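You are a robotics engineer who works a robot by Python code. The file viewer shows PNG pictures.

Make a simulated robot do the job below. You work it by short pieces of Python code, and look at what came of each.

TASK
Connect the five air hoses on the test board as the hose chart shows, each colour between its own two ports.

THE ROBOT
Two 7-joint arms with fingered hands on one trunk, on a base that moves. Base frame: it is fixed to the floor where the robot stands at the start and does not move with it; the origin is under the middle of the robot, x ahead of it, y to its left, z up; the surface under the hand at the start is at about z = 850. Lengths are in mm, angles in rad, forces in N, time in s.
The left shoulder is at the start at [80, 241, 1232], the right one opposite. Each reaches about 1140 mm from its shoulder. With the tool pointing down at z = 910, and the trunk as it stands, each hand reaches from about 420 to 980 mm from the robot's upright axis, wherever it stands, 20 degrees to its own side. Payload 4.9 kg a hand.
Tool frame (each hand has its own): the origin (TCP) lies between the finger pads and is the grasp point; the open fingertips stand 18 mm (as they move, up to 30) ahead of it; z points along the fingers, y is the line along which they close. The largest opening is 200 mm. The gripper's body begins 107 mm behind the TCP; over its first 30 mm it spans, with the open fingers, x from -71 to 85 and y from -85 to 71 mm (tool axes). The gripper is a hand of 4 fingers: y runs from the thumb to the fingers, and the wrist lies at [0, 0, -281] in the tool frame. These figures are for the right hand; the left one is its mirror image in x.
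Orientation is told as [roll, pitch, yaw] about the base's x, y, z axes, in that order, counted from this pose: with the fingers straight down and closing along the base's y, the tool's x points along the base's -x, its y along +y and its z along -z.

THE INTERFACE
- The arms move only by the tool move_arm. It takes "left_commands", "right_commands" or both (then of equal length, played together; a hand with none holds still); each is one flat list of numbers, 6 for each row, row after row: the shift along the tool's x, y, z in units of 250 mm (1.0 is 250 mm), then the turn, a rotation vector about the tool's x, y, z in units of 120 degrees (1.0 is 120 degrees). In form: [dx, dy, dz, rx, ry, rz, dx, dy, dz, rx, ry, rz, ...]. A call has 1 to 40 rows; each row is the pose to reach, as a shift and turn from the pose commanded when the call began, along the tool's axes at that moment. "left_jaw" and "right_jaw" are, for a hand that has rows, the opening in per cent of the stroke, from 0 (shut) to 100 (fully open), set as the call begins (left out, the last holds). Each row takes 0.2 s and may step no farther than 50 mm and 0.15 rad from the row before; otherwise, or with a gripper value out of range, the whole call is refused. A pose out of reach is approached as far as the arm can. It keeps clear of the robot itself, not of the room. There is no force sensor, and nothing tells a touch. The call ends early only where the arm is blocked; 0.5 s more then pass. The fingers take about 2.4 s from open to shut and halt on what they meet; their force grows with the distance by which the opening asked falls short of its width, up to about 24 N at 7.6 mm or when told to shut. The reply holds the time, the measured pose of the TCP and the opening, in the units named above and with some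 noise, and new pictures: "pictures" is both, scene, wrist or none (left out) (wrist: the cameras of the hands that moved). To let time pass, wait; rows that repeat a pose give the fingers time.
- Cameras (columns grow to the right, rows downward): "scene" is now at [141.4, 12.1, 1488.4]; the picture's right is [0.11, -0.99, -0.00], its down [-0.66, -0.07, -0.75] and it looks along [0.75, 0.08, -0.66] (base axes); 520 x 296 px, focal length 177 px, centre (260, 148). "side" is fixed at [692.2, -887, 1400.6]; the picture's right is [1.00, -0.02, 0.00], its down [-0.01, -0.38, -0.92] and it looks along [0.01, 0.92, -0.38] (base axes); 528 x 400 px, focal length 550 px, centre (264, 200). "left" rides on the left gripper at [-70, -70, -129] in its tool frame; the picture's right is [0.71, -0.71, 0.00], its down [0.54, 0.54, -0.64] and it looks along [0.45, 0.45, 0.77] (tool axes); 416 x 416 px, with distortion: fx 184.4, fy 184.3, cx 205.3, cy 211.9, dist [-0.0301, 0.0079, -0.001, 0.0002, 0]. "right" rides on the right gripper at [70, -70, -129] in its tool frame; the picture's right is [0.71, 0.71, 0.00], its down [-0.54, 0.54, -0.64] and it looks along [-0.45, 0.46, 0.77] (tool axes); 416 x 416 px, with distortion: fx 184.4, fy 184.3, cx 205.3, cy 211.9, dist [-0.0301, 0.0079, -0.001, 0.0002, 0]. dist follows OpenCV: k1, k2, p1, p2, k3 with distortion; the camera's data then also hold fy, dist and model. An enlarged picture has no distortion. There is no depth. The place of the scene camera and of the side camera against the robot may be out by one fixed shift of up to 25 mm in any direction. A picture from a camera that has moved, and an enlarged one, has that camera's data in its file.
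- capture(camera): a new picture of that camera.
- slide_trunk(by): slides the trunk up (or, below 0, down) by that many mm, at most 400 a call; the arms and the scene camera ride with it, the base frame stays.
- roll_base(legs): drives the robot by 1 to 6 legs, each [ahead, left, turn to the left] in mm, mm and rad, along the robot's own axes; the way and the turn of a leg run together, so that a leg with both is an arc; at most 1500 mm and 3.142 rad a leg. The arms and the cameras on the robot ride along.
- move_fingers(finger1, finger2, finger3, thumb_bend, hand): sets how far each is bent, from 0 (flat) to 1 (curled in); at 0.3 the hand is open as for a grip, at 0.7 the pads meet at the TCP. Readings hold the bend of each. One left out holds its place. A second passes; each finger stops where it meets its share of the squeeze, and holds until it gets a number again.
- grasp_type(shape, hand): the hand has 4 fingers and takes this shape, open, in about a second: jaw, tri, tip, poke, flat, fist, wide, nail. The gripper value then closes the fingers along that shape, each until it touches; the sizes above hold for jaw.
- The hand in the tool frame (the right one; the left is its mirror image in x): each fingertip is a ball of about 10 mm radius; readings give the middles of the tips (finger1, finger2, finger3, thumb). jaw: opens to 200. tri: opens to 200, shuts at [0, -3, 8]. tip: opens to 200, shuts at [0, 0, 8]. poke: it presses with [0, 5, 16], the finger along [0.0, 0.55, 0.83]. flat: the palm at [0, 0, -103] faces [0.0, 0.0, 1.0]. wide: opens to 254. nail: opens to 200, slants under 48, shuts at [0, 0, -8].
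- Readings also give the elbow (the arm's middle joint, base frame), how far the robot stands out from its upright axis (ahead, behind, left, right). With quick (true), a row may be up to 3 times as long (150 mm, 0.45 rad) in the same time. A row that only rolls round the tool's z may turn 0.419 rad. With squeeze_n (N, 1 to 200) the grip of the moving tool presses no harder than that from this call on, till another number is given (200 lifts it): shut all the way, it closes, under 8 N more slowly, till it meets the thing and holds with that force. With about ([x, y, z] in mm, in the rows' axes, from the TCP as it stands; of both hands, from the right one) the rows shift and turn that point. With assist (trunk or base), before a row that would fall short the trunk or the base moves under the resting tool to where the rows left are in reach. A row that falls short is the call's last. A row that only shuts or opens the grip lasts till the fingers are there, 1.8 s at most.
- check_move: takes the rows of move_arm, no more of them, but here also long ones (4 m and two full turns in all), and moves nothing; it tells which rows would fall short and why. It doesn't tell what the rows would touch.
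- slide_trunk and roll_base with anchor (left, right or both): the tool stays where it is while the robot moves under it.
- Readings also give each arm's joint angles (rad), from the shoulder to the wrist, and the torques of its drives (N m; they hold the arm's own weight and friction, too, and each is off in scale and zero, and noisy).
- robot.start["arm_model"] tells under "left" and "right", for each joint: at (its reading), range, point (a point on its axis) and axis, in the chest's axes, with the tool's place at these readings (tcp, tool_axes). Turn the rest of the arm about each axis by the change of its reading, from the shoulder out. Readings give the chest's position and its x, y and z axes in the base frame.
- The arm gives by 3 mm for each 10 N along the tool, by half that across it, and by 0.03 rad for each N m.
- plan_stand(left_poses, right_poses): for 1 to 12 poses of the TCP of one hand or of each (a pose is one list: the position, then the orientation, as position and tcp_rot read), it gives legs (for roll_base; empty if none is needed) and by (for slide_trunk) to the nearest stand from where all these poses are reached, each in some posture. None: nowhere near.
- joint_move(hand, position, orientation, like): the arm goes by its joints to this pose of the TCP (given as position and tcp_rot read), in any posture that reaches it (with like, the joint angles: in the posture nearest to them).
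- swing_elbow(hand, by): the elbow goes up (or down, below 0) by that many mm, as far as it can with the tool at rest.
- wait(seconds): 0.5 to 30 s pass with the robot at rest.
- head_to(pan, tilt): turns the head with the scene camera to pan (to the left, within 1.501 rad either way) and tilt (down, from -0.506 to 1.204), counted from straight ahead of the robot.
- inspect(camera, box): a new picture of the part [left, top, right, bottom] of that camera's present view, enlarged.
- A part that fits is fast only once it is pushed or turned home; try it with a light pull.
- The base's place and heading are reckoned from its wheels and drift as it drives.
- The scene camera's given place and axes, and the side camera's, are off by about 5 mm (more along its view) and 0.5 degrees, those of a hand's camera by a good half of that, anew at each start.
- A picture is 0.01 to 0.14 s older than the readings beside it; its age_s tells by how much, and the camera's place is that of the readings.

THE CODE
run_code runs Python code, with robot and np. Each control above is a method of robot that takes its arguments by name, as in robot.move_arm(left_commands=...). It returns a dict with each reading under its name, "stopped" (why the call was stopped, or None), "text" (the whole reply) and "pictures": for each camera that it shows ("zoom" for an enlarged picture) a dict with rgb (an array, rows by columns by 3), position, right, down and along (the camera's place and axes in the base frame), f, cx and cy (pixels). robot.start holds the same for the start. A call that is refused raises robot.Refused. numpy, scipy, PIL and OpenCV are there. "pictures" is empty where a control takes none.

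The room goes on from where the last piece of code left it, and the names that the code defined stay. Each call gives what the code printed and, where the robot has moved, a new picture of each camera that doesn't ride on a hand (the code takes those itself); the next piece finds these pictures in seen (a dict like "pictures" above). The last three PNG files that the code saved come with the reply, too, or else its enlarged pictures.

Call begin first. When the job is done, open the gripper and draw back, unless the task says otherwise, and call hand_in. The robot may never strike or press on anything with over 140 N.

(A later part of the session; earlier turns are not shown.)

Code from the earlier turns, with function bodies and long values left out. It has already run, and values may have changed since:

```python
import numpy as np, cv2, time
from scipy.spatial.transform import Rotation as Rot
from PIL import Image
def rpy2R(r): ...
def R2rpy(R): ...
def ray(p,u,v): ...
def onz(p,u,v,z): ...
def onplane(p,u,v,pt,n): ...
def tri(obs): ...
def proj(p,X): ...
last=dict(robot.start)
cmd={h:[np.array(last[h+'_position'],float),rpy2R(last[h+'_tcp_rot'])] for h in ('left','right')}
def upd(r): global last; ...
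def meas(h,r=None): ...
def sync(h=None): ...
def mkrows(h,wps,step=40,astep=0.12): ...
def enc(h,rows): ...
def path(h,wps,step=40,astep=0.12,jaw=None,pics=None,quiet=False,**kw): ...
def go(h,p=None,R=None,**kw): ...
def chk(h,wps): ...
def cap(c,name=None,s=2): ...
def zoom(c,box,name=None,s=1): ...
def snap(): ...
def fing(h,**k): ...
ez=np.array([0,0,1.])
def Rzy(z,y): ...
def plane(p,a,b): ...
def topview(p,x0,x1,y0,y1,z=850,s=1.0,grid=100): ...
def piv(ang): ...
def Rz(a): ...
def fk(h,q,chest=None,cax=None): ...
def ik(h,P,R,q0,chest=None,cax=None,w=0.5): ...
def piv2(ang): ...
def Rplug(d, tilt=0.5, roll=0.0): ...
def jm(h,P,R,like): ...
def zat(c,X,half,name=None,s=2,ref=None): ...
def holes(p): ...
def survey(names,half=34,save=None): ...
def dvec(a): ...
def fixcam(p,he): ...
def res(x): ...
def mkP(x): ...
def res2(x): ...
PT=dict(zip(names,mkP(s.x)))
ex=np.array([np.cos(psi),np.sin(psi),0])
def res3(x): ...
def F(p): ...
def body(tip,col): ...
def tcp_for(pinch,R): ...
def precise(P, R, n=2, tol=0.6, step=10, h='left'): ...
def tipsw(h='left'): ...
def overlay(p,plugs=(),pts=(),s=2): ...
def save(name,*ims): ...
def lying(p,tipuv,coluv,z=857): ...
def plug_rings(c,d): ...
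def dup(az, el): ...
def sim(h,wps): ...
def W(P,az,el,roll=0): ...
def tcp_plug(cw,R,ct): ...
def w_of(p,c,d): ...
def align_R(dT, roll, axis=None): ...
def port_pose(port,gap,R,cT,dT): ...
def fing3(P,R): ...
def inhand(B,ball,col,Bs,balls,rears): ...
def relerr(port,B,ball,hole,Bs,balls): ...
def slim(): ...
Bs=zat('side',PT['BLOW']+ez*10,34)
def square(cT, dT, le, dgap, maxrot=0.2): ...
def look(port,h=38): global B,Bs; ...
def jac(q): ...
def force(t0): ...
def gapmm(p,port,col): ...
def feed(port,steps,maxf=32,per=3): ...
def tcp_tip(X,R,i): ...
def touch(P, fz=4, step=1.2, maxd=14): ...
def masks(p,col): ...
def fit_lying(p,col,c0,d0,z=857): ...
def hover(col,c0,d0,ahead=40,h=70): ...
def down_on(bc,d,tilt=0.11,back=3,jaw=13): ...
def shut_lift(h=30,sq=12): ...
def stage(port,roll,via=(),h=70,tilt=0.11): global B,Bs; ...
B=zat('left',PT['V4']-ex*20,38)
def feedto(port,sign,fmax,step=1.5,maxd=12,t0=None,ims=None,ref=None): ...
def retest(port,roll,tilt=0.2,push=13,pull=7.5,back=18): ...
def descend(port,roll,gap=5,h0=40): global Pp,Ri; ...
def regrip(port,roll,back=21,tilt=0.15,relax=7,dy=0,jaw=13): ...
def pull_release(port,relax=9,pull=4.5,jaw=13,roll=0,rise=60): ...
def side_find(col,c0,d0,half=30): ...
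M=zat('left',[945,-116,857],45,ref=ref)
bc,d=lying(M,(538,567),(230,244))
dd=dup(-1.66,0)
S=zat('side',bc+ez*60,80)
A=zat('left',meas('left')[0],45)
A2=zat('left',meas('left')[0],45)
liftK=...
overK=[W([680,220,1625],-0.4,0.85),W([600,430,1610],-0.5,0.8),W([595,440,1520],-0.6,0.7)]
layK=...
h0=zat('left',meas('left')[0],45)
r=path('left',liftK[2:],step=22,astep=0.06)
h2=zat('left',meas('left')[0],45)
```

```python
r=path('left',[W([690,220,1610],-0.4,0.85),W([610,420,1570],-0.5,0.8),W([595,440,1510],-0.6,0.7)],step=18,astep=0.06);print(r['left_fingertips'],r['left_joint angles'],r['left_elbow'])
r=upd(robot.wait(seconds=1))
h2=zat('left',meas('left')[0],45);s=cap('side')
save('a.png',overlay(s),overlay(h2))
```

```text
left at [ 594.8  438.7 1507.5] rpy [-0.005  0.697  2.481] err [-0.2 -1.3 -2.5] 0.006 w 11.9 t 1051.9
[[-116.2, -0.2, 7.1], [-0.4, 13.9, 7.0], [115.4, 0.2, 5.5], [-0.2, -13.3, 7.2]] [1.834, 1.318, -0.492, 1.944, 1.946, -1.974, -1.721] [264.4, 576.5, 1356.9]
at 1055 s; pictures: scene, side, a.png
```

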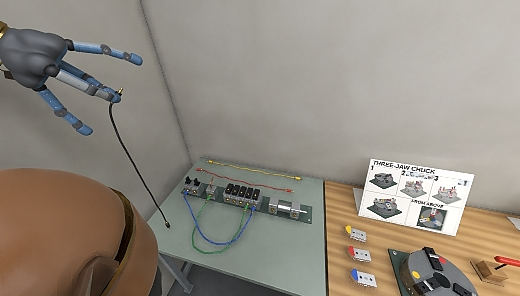

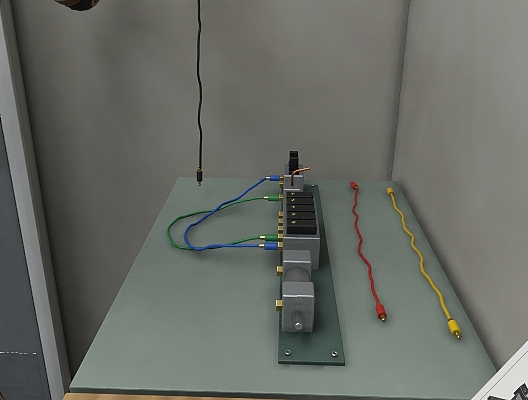

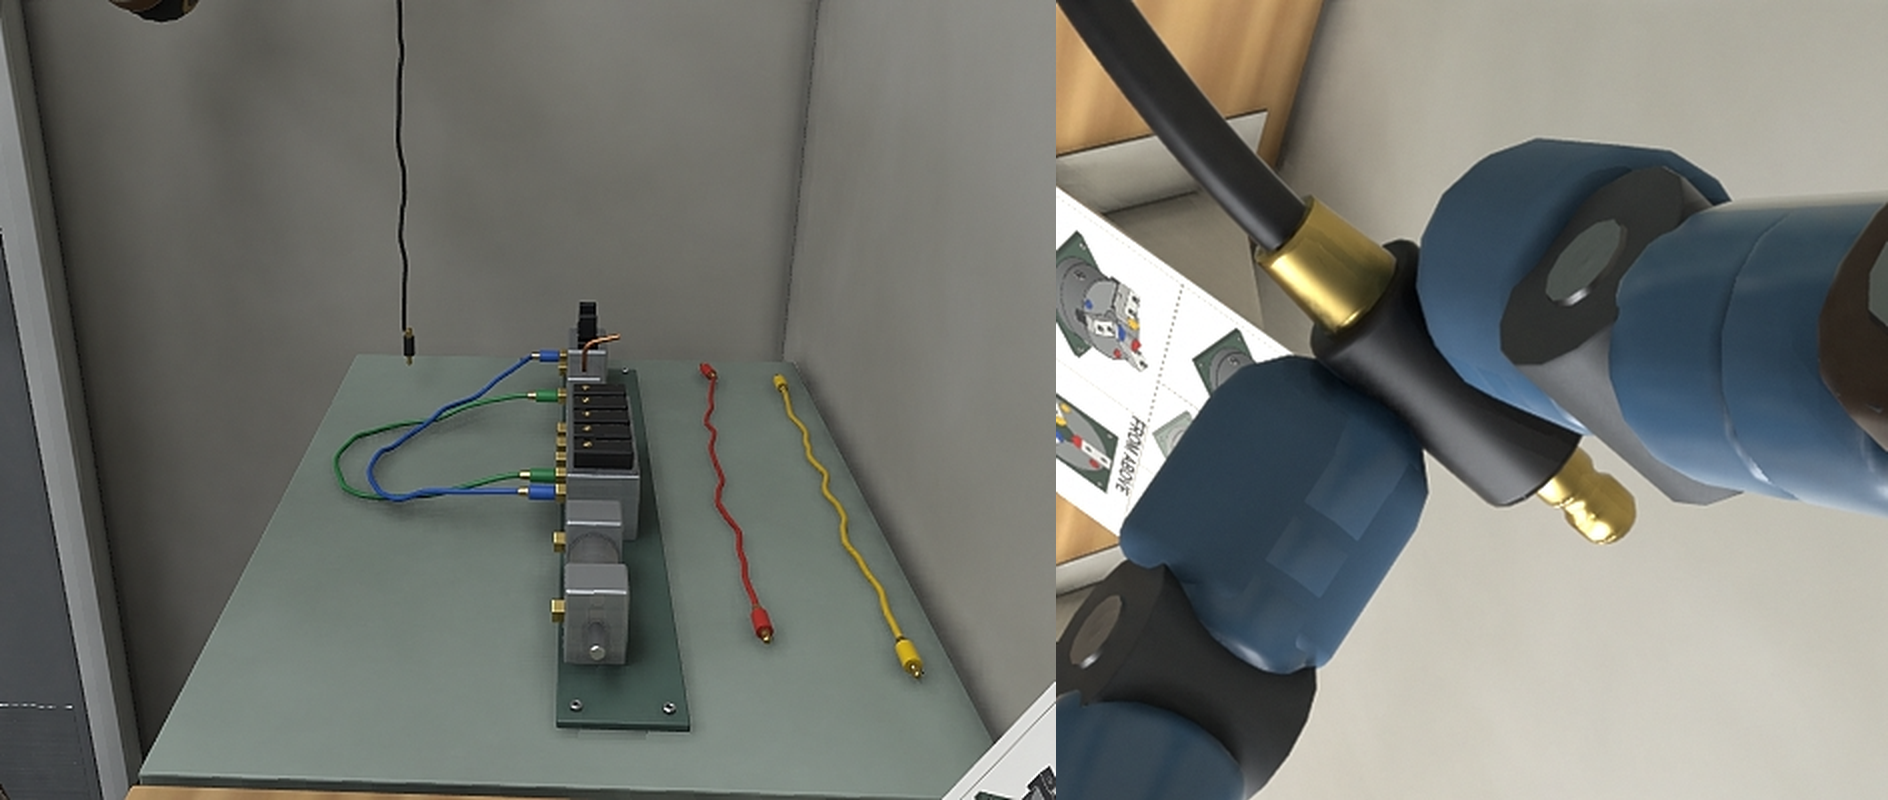

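```python
r=path('left',[W([600,425,1470],-0.6,0.7),W([605,330,1420],-0.6,0.62)],step=12,astep=0.05);s1=cap('side')
r=path('left',[W([612,190,1320],-0.6,0.45),W([622,40,1180],-0.5,0.25),W([630,-80,1010],-0.3,0.1)],step=20,astep=0.06);print(r['left_fingertips'],r['left_joint angles'],r['left_elbow'])
h2=zat('left',meas('left')[0],45)
save('a.png',overlay(s1),overlay(h2))
```

```text
left at [ 604.9  326.8 1418.1] rpy [-0.003  0.616  2.481] err [-0.1 -3.2 -1.9] 0.005 w 11.5 t 1061.5
short [-11.9 213.5 257.3] 0.37923874507523947 clock: 1065.4
left_position: [618.1, 133.5, 1267.3]
left_tcp_rot: [0.003, 0.375, 2.52]
left_gripper_width: 11.3
left_shape: tip
left_bend: [0.26, 0.69, 0.26, 0.68]
left_fingertips: [[-116.2, -0.2, 7.1], [-0.4, 13.9, 7.0], [115.4, 0.2, 5.5], [-0.2, -13.3, 7.2]]
left_joint angles: [1.55, 1.309, -1.108, 2.562, 1.583, -1.737, -0.96]
left_joint torques: [2.37, 24.35, 10.83, -2.42, -0.31, 1.02, 0.02]
left_elbow: [399.6, 536.7, 1332.3]
left hand out of reach, approached as far as the arm can: row 14 (row 14: joint 4 at its end (1 is at the shoulder); short by 19.0 mm and 0.017 rad)
right_position: [1
left at [ 618.1  133.5 1267.3] rpy [0.003 0.375 2.52 ] err [-11.9 213.5 257.3] 0.379 w 11.3 t 1065.4
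[[-116.2, -0.2, 7.1], [-0.4, 13.9, 7.0], [115.4, 0.2, 5.5], [-0.2, -13.3, 7.2]] [1.55, 1.309, -1.108, 2.562, 1.583, -1.737, -0.96] [399.6, 536.7, 1332.3]
at 1066 s; pictures: scene, side, a.png
```

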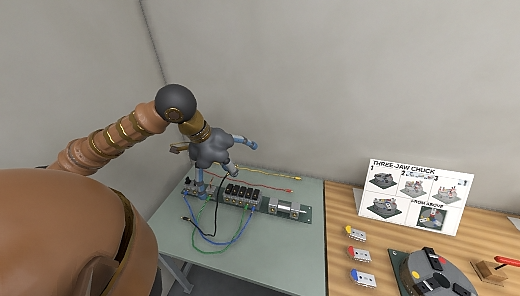

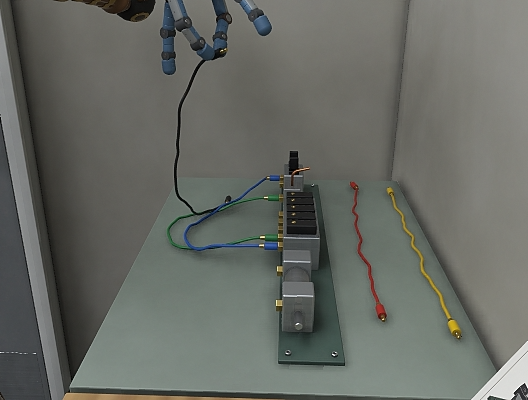

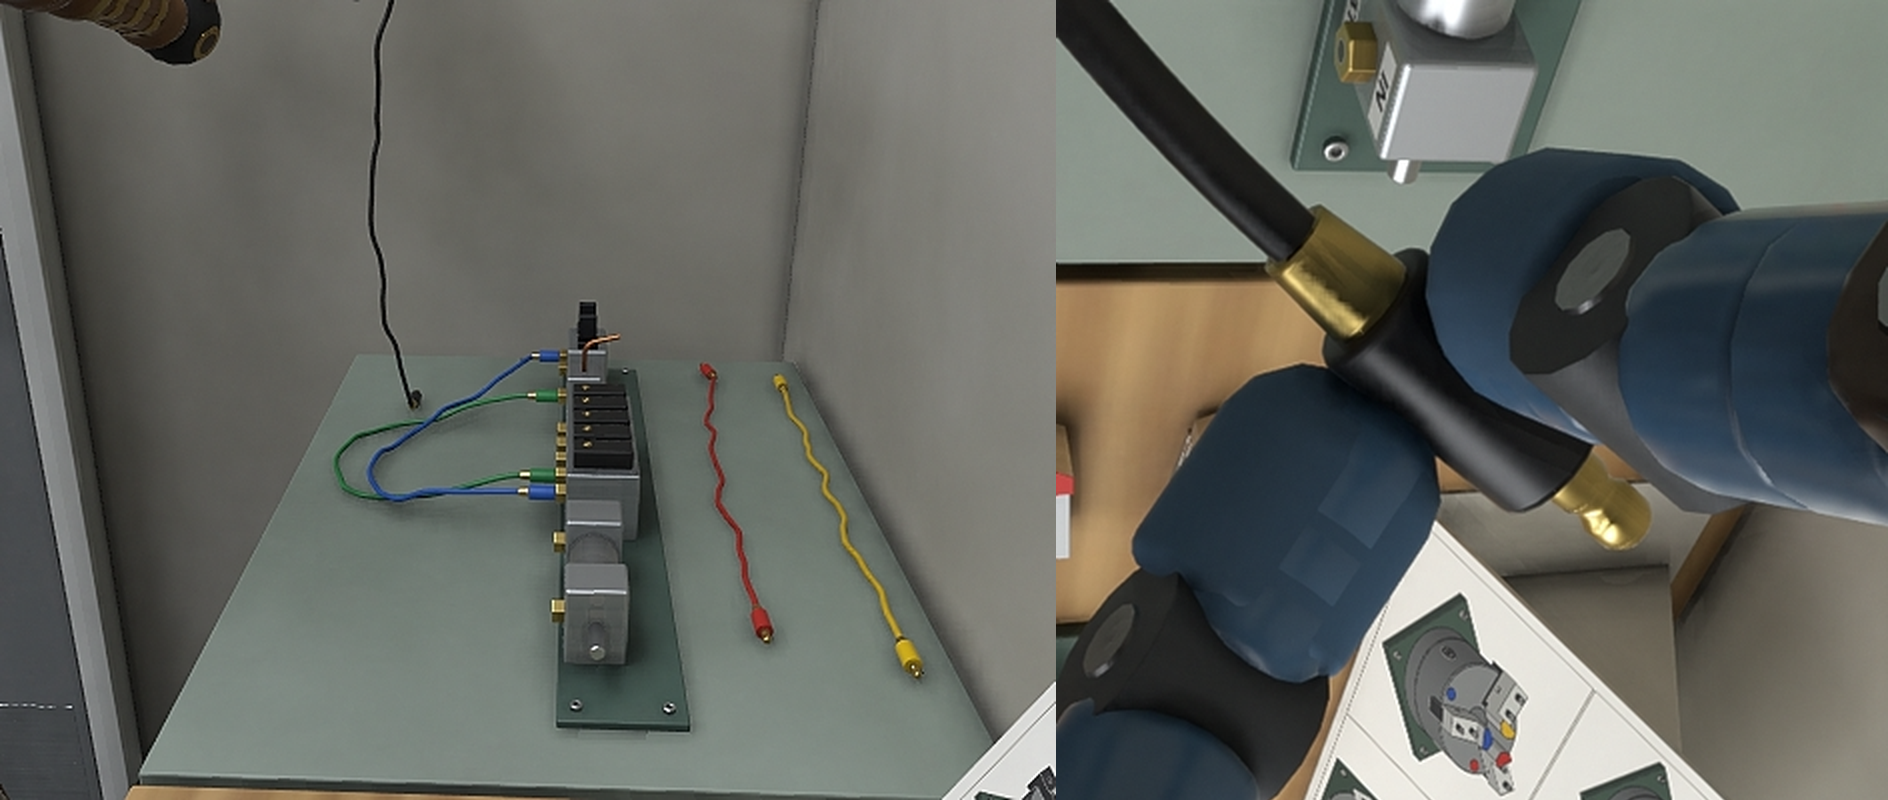

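```python
wp=[W([640,90,1215],-0.5,0.22),W([645,0,1120],-0.4,0.12),W([630,-70,1010],-0.3,0.1)]
if sim('left',wp):
    r=path('left',wp,step=18,astep=0.05);print(r['left_fingertips'],r['left_joint angles'],r['left_elbow'])
    h2=zat('left',meas('left')[0],45);s=zat('side',[600,330,860],70);save('a.png',overlay(s),overlay(h2))
```

```text
left at [ 630.8  -70.9 1009.5] rpy [0.001 0.098 2.774] err [ 0.8 -0.9 -0.5] 0.008 w 11.3 t 1071.2
[[-116.2, -0.2, 7.1], [-0.4, 13.9, 7.0], [115.4, 0.2, 5.5], [0.6, -13.9, 6.6]] [0.956, 1.199, -1.744, 2.258, 1.082, -1.644, -0.335] [580.6, 356.0, 1263.1]
at 1071 s; pictures: scene, side, a.png
```

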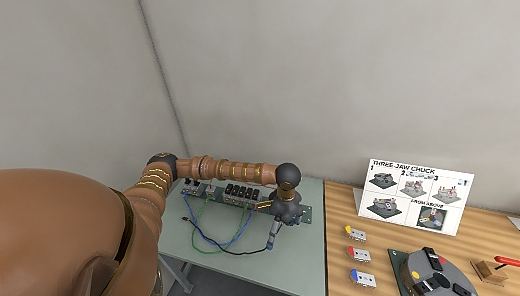

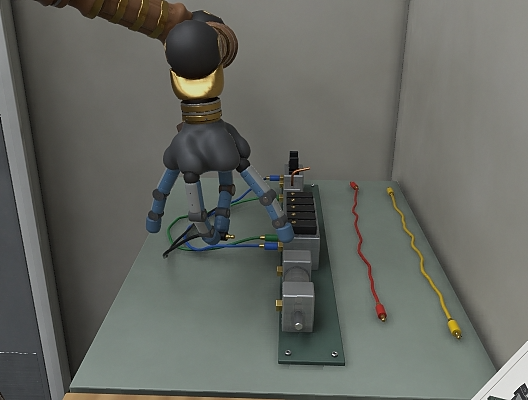

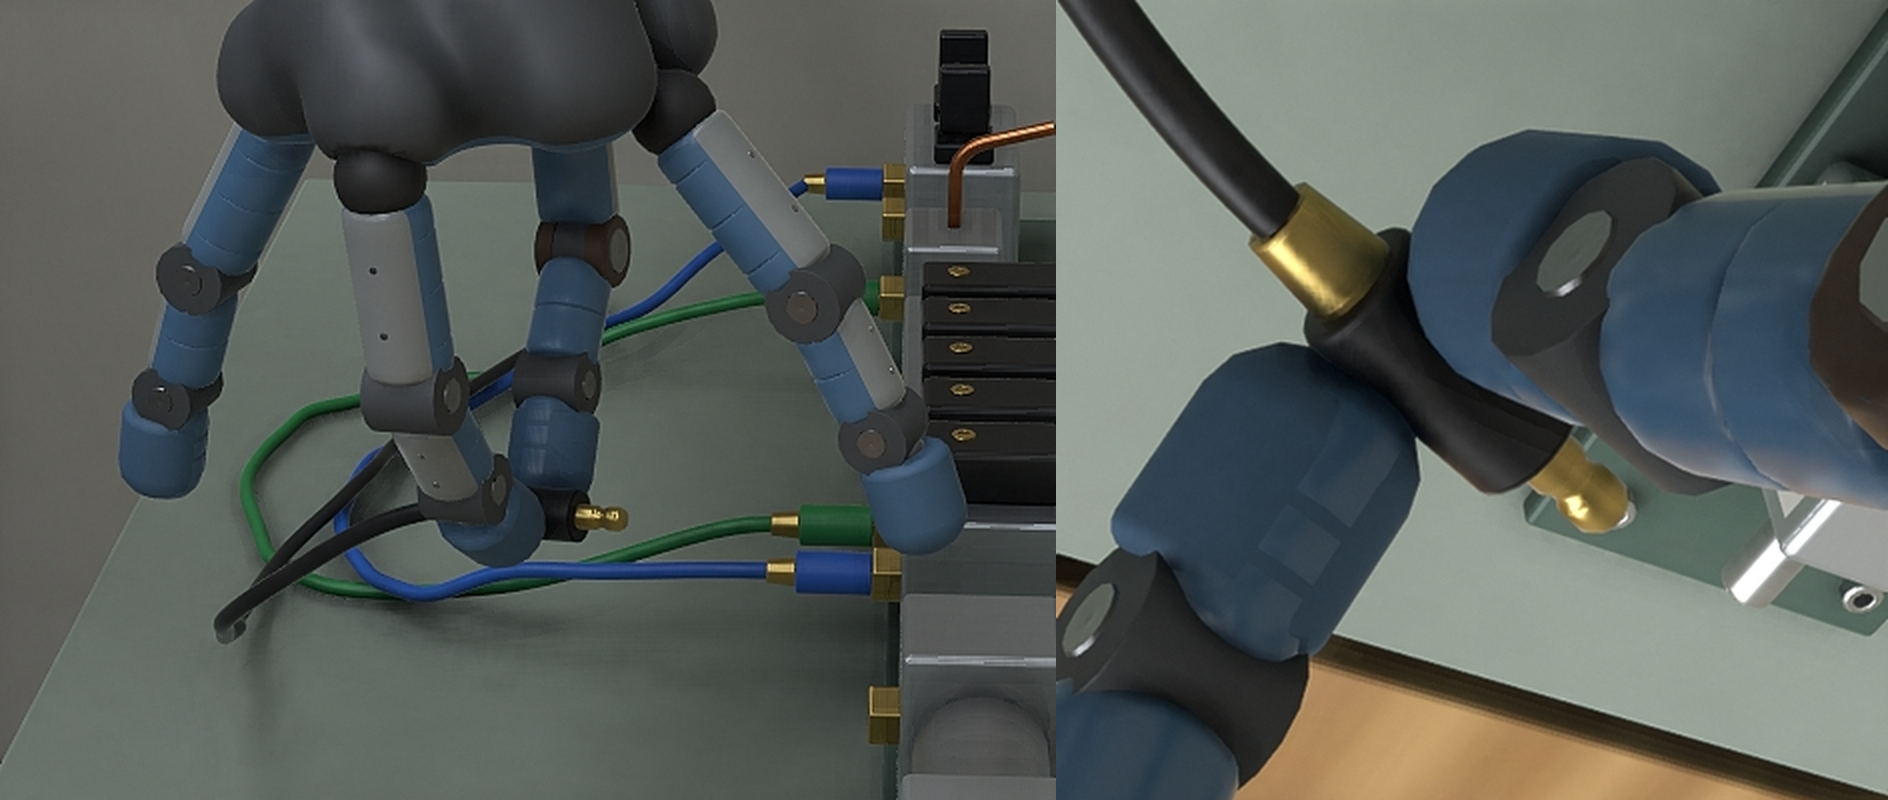

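```python
r=go('left',np.array([605,-112,985.]),Rplug(ex,0.05,0),step=15,astep=0.06)
r=go('left',squeeze_n=200,quiet=True);r=upd(robot.wait(seconds=1.0));print(r['left_fingertips'],r['left_gripper_width'])
stage('IN',0,h=55,tilt=0.03)
```

```text
left at [ 605.8 -111.4  985.3] rpy [-0.001  0.045  3.081] err [0.8 0.6 0.3] 0.005 w 11.3 t 1072.9
[[-133.5, 0.0, -3.9], [0.4, 6.7, 8.5], [134.1, -0.3, -2.8], [-0.1, -6.3, 6.8]] 0.1
{'finger1': 0.0, 'finger3': 0.0} [[-139.1, 0.9, -9.5], [0.4, 6.7, 8.5], [138.5, 0.0, -10.0], [-0.1, -6.3, 6.8]] [0.07, 0.71, 0.07, 0.7] 125.5
left at [ 687.  -116.7  958.4] rpy [-0.004  0.029  3.077] err [-0.222  0.456 -1.029] 0.006 w 125.5 t 1078.7
[[-139.1, 0.9, -9.5], [0.4, 6.7, 8.5], [138.5, 0.0, -10.0], [-0.1, -6.3, 6.8]] [0.808, 1.119, -1.691, 1.965, 1.077, -1.632, -0.169] [594.9, 291.6, 1232.4]
at 1079 s; pictures: scene, side, a.png
```

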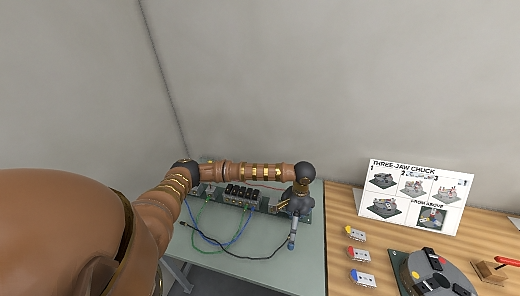

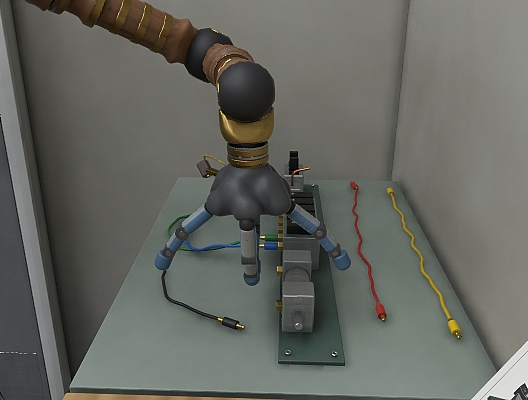

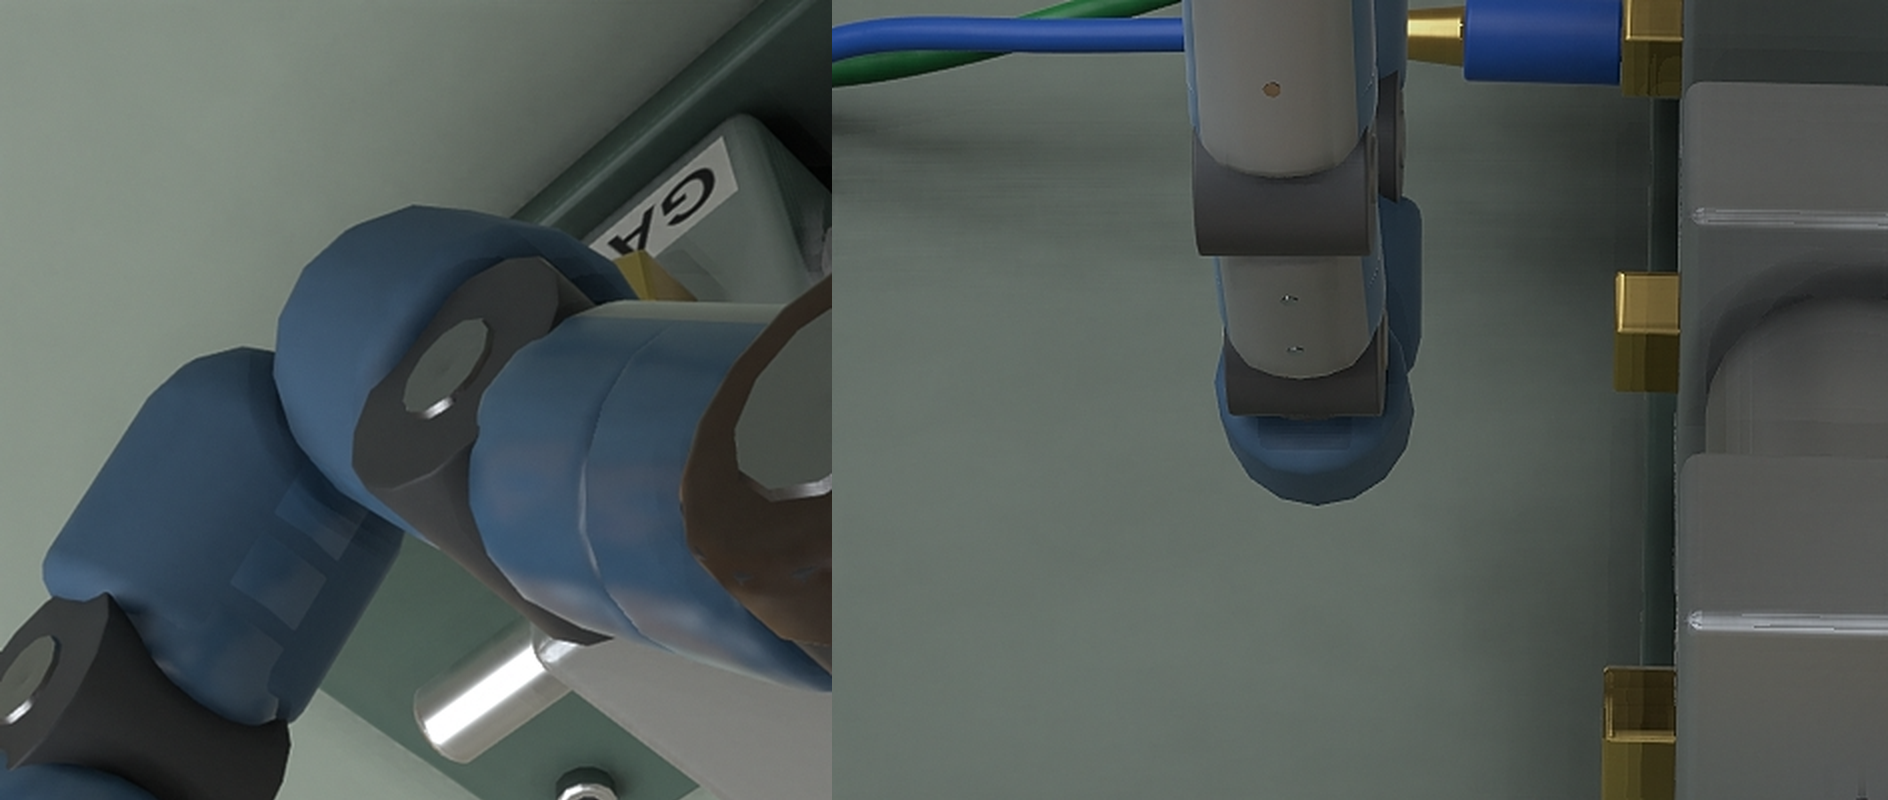

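```python
r=go('left',np.array([640,-150,1060.]),Rplug(dup(-0.6,0),0.1,0),step=20,astep=0.08,jaw=13);r=upd(robot.wait(seconds=1))
ref=cap('left');Image.fromarray(topview(F(ref),480,820,-280,60,857,2.6,20)).save('a.png')
ref=cap('side');Image.fromarray(topview(F(ref),430,820,-280,580,857,1.6,50)).save('b.png')
```

```text
left at [ 639.5 -150.7 1059. ] rpy [-0.005  0.098  2.479] err [-0.5 -0.7 -1. ] 0.006 w 25.7 t 1081.3
at 1082 s; pictures: scene, side, a.png, b.png
```

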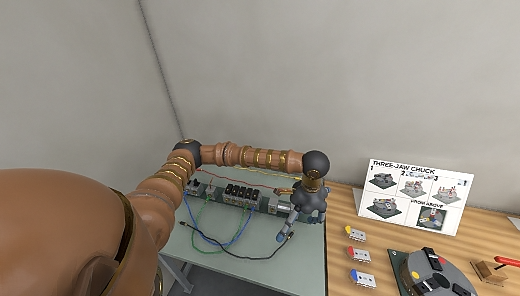

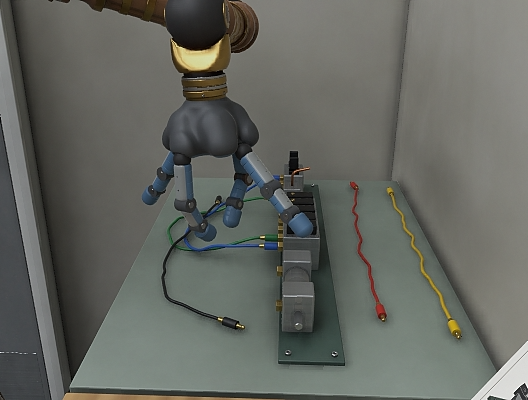

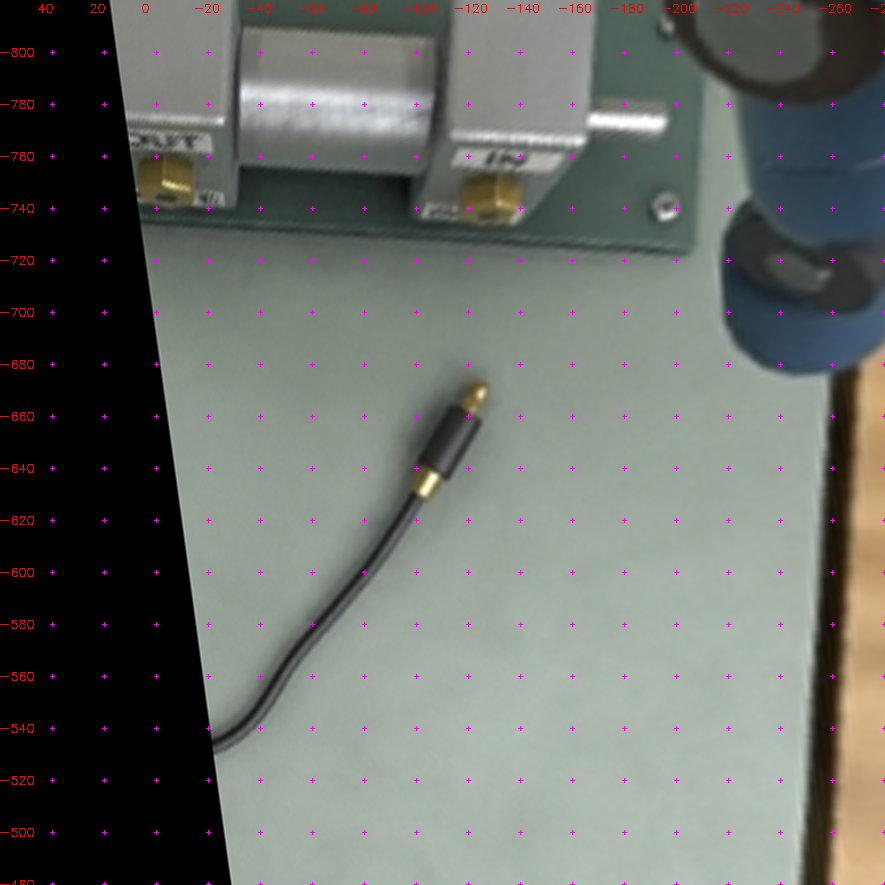

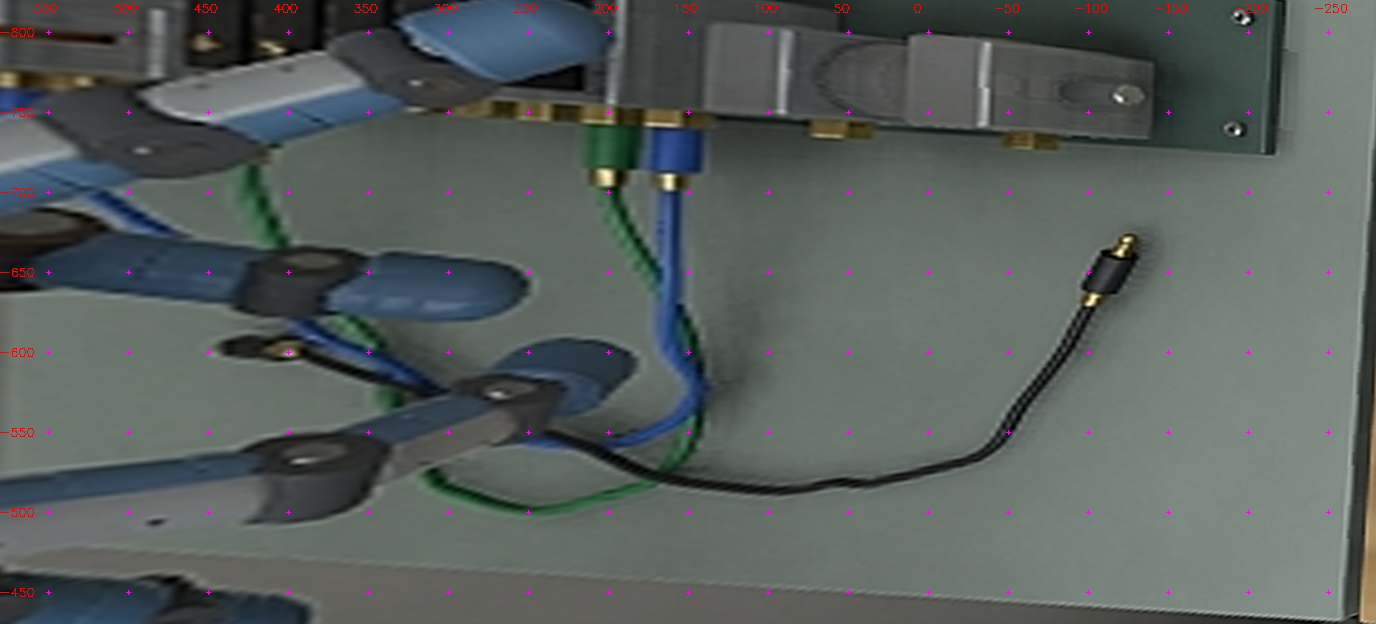

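```python
dd=dup(-0.68,0)
r=go('left',np.array([655,-125,965.]),Rplug(dd,0.1,0),step=20);r=upd(robot.wait(seconds=0.5))
M=zat('left',[651,-113,857],40);Image.fromarray(overlay(M)).save('a.png')
```

```text
left at [ 655.1 -125.3  965.3] rpy [-0.003  0.102  2.396] err [ 0.1 -0.3  0.3] 0.006 w 25.7 t 1083.8
at 1084 s; pictures: scene, side, a.png
```

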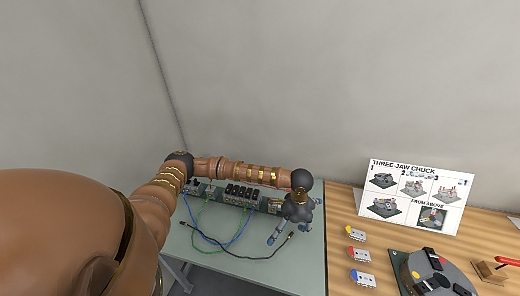

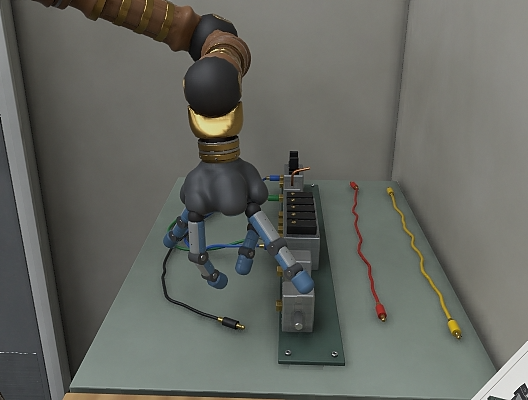

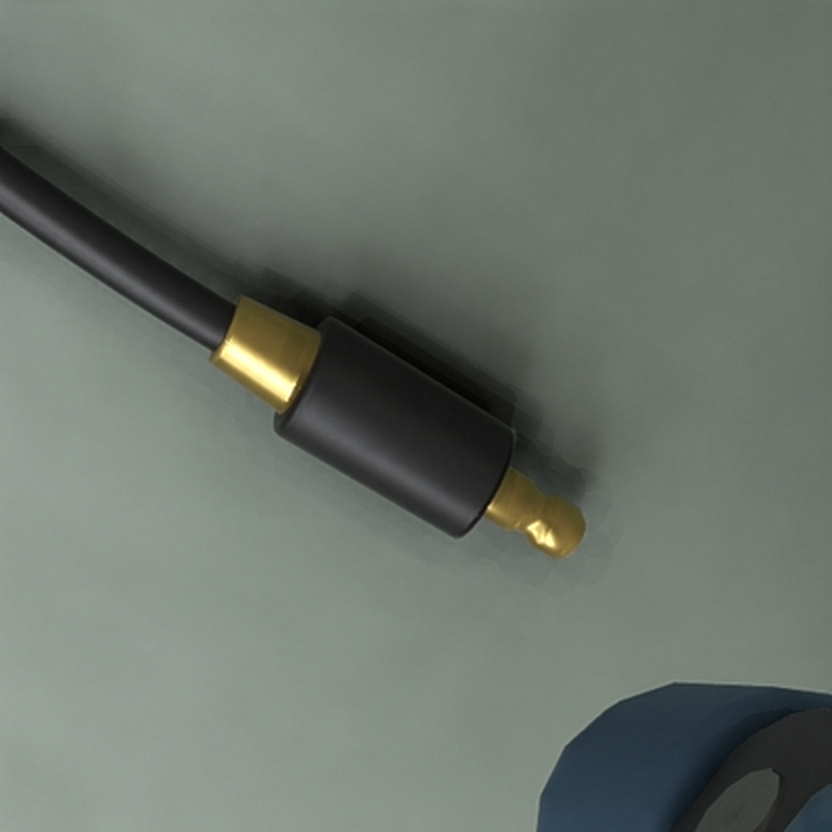

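```python
bc,d=lying(M,(557,528),(226,327))
t0=down_on(bc,dd,tilt=0.1,back=2,jaw=13);print(last['left_fingertips'])
def deep_shut(t0,extra=1.2,h=35):
    r=go('left',cmd['left'][0]-ez*extra,quiet=True);print('press',np.round(force(t0),1))
    r=go('left',jaw=0,squeeze_n=200,quiet=True);print('shut',r['left_fingertips'],np.round(force(t0),1),np.round(tipsw()[:,2],1))
    r=upd(robot.wait(seconds=0.5));print('wait',r['left_fingertips'],np.round(force(t0),1),np.round(tipsw()[:,2],1))
    A=zat('left',meas('left')[0],45)
    r=go('left',cmd['left'][0]+ez*h,step=8,quiet=True);print('lift',r['left_fingertips'],r['left_gripper_width'])
    A2=zat('left',meas('left')[0],45);save('a.png',overlay(A),overlay(A2))
deep_shut(t0,h=20)
```

```text
centre [ 650.872 -111.854  857.   ] d [ 0.86 -0.51  0.  ] len 47.2
precise err [0.894 0.066 0.14 ] [ 0.001  0.001 -0.002]
touch after 6.0 F [ 0.4  0.7 -6.4] lag 2.9 tips z [865.8 860.8 895.  860.3]
[[-143.9, 0.1, -11.2], [0.7, 21.6, 8.0], [144.8, -0.7, -12.2], [0.1, -22.2, 8.4]]
press [  0.3   0.4 -10.7]
shut [[-143.3, -0.1, -10.5], [0.4, 16.1, 7.7], [144.8, -0.7, -12.2], [0.3, -15.2, 8.2]] [ -0.1  -0.7 -10.9] [864.8 861.  895.3 860.6]
wait [[-137.9, -0.1, -5.7], [1.1, 13.8, 5.9], [136.2, 0.0, -4.9], [0.3, -13.1, 6.2]] [-0.1 -0.6 -7.1] [859.5 861.8 886.1 861.5]
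lift [[-125.7, 0.1, 2.2], [-2.0, 13.2, 6.7], [116.5, 0.1, 5.9], [0.3, -13.1, 6.2]] 14.4
at 1096 s; pictures: scene, side, a.png
```

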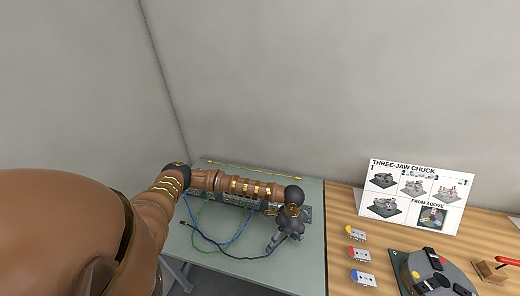

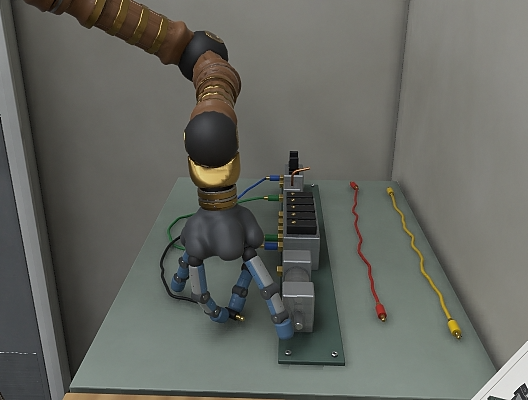

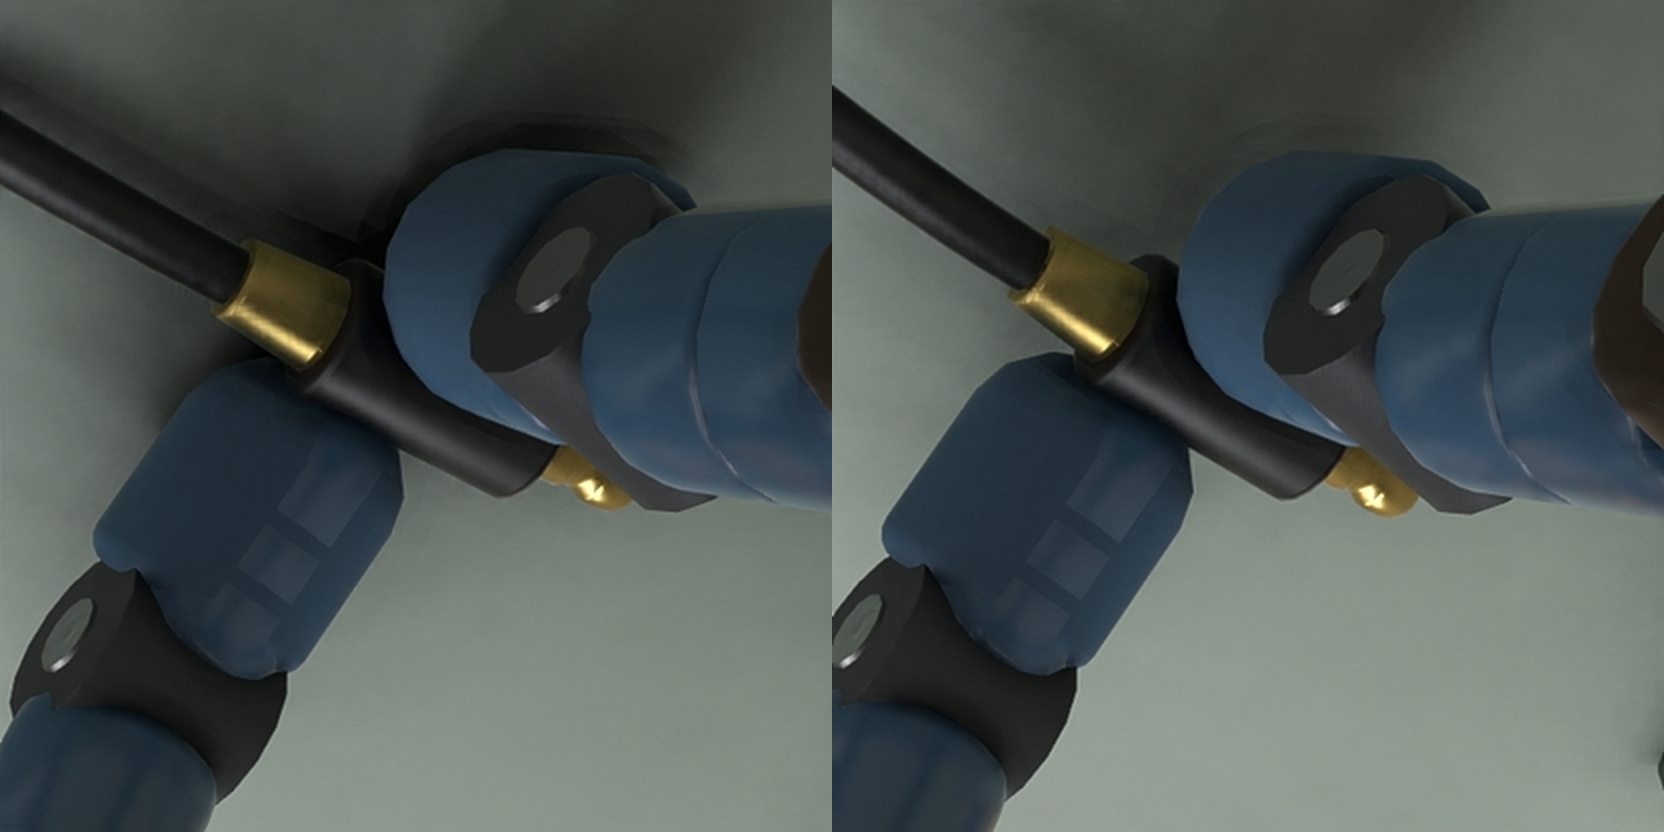

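```python
r=fing('left',finger1=0.0,finger3=0.0)
def stage2(port,roll,via=(),h=45,tilt=0.1,yaw=0,back=8):
    global B,Bs
    R=Rplug(Rz(yaw)@ex,tilt,roll);c0=np.array([3,0,12.]);up=Rot.from_rotvec(-ex*roll).as_matrix()@ez
    P=PT[port]-ex*(26.8+back)-R@c0
    wp=list(via)+[(P+up*h,R)]
    if not sim('left',wp+[(P,R),(P+ex*33,R)]): return
    r=path('left',wp,step=18,astep=0.1);r=upd(robot.wait(seconds=0.5));print(r['left_fingertips'],r['left_joint angles'])
    X=meas('left')[0]+meas('left')[1]@c0
    B=zat('left',X,38);Bs=zat('side',X,34);save('a.png',overlay(B),overlay(Bs))
stage2('IN',0,via=[(np.array([650,-112,950.]),cmd['left'][1]),(np.array([675,-115,950.]),Rplug(Rz(-0.12)@ex,0.1,0))],h=35,yaw=-0.12)
```

```text
{'finger1': 0.0, 'finger3': 0.0} [[-138.1, 0.4, -9.2], [-2.0, 13.2, 6.7], [139.8, -0.2, -9.4], [0.3, -13.1, 6.2]] [0.11, 0.69, 0.0, 0.67] 124.3
left at [ 685.4 -117.1  940.2] rpy [-0.005  0.095  2.958] err [-0.031 -0.554  0.036] 0.008 w 124.4 t 1099.7
[[-138.1, 0.4, -9.2], [-2.0, 13.2, 6.7], [139.8, -0.2, -9.4], [0.3, -13.1, 6.2]] [0.834, 1.089, -1.738, 2.0, 0.969, -1.606, -0.267]
at 1100 s; pictures: scene, side, a.png
```

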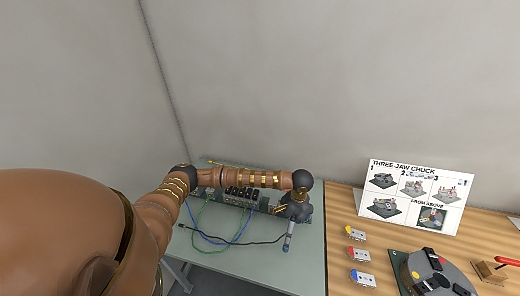

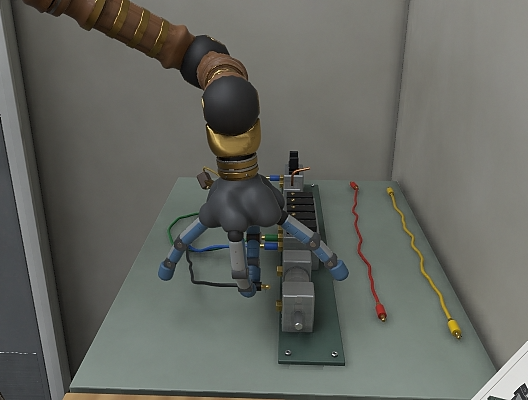

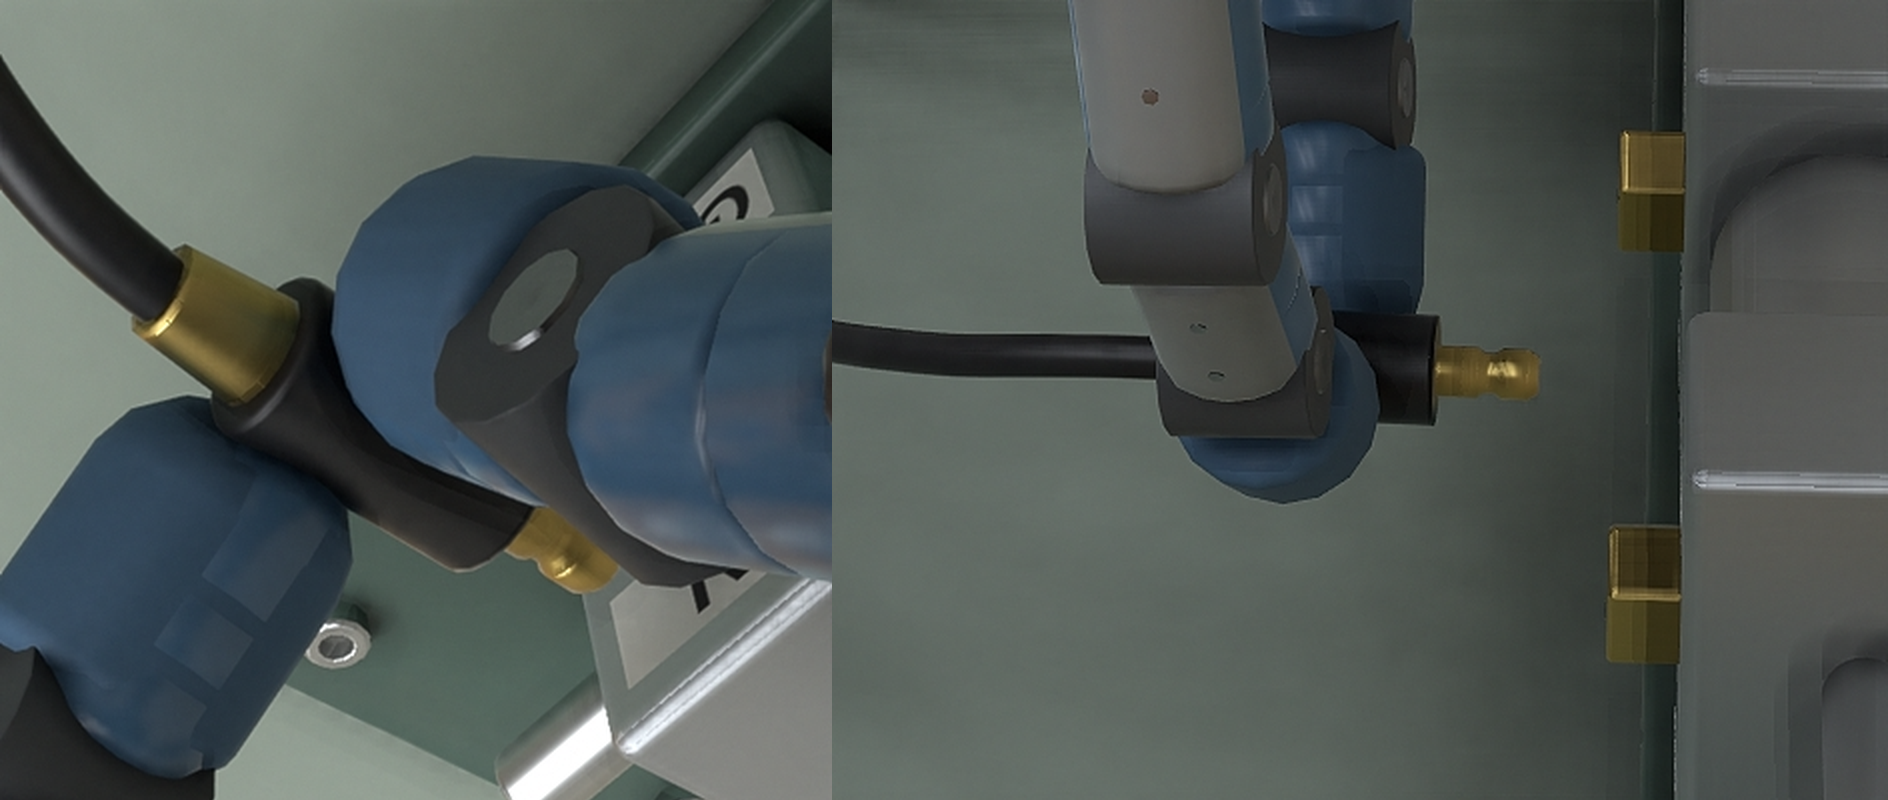

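```python
cT,dT=inhand(B,(582,560),(160,287),Bs,(683,374),(323,359))
descend('IN',0,gap=5,h0=22)
```

```text
in hand c [ 1.686 -1.077 12.17 ] d [ 0.994 -0.066  0.089] miss [0.2, 0.2] world d (board) [ 0.998 -0.057  0.008] plane angle 88.0
tilt 0.089 f3 [[ 736.085 -124.798 1010.072]
 [ 782.939 -130.556  976.137]
 [ 826.967 -135.664  927.288]]
F [ 0.  -0.5 -1.2] [[-138.1, 0.4, -9.2], [-2.0, 13.2, 6.7], [139.8, -0.2, -9.4], [0.3, -13.1, 6.2]]
precise err [-0.056  0.367  0.611] [ 0.001  0.003 -0.002]
at 1105 s; pictures: scene, side, a.png
```

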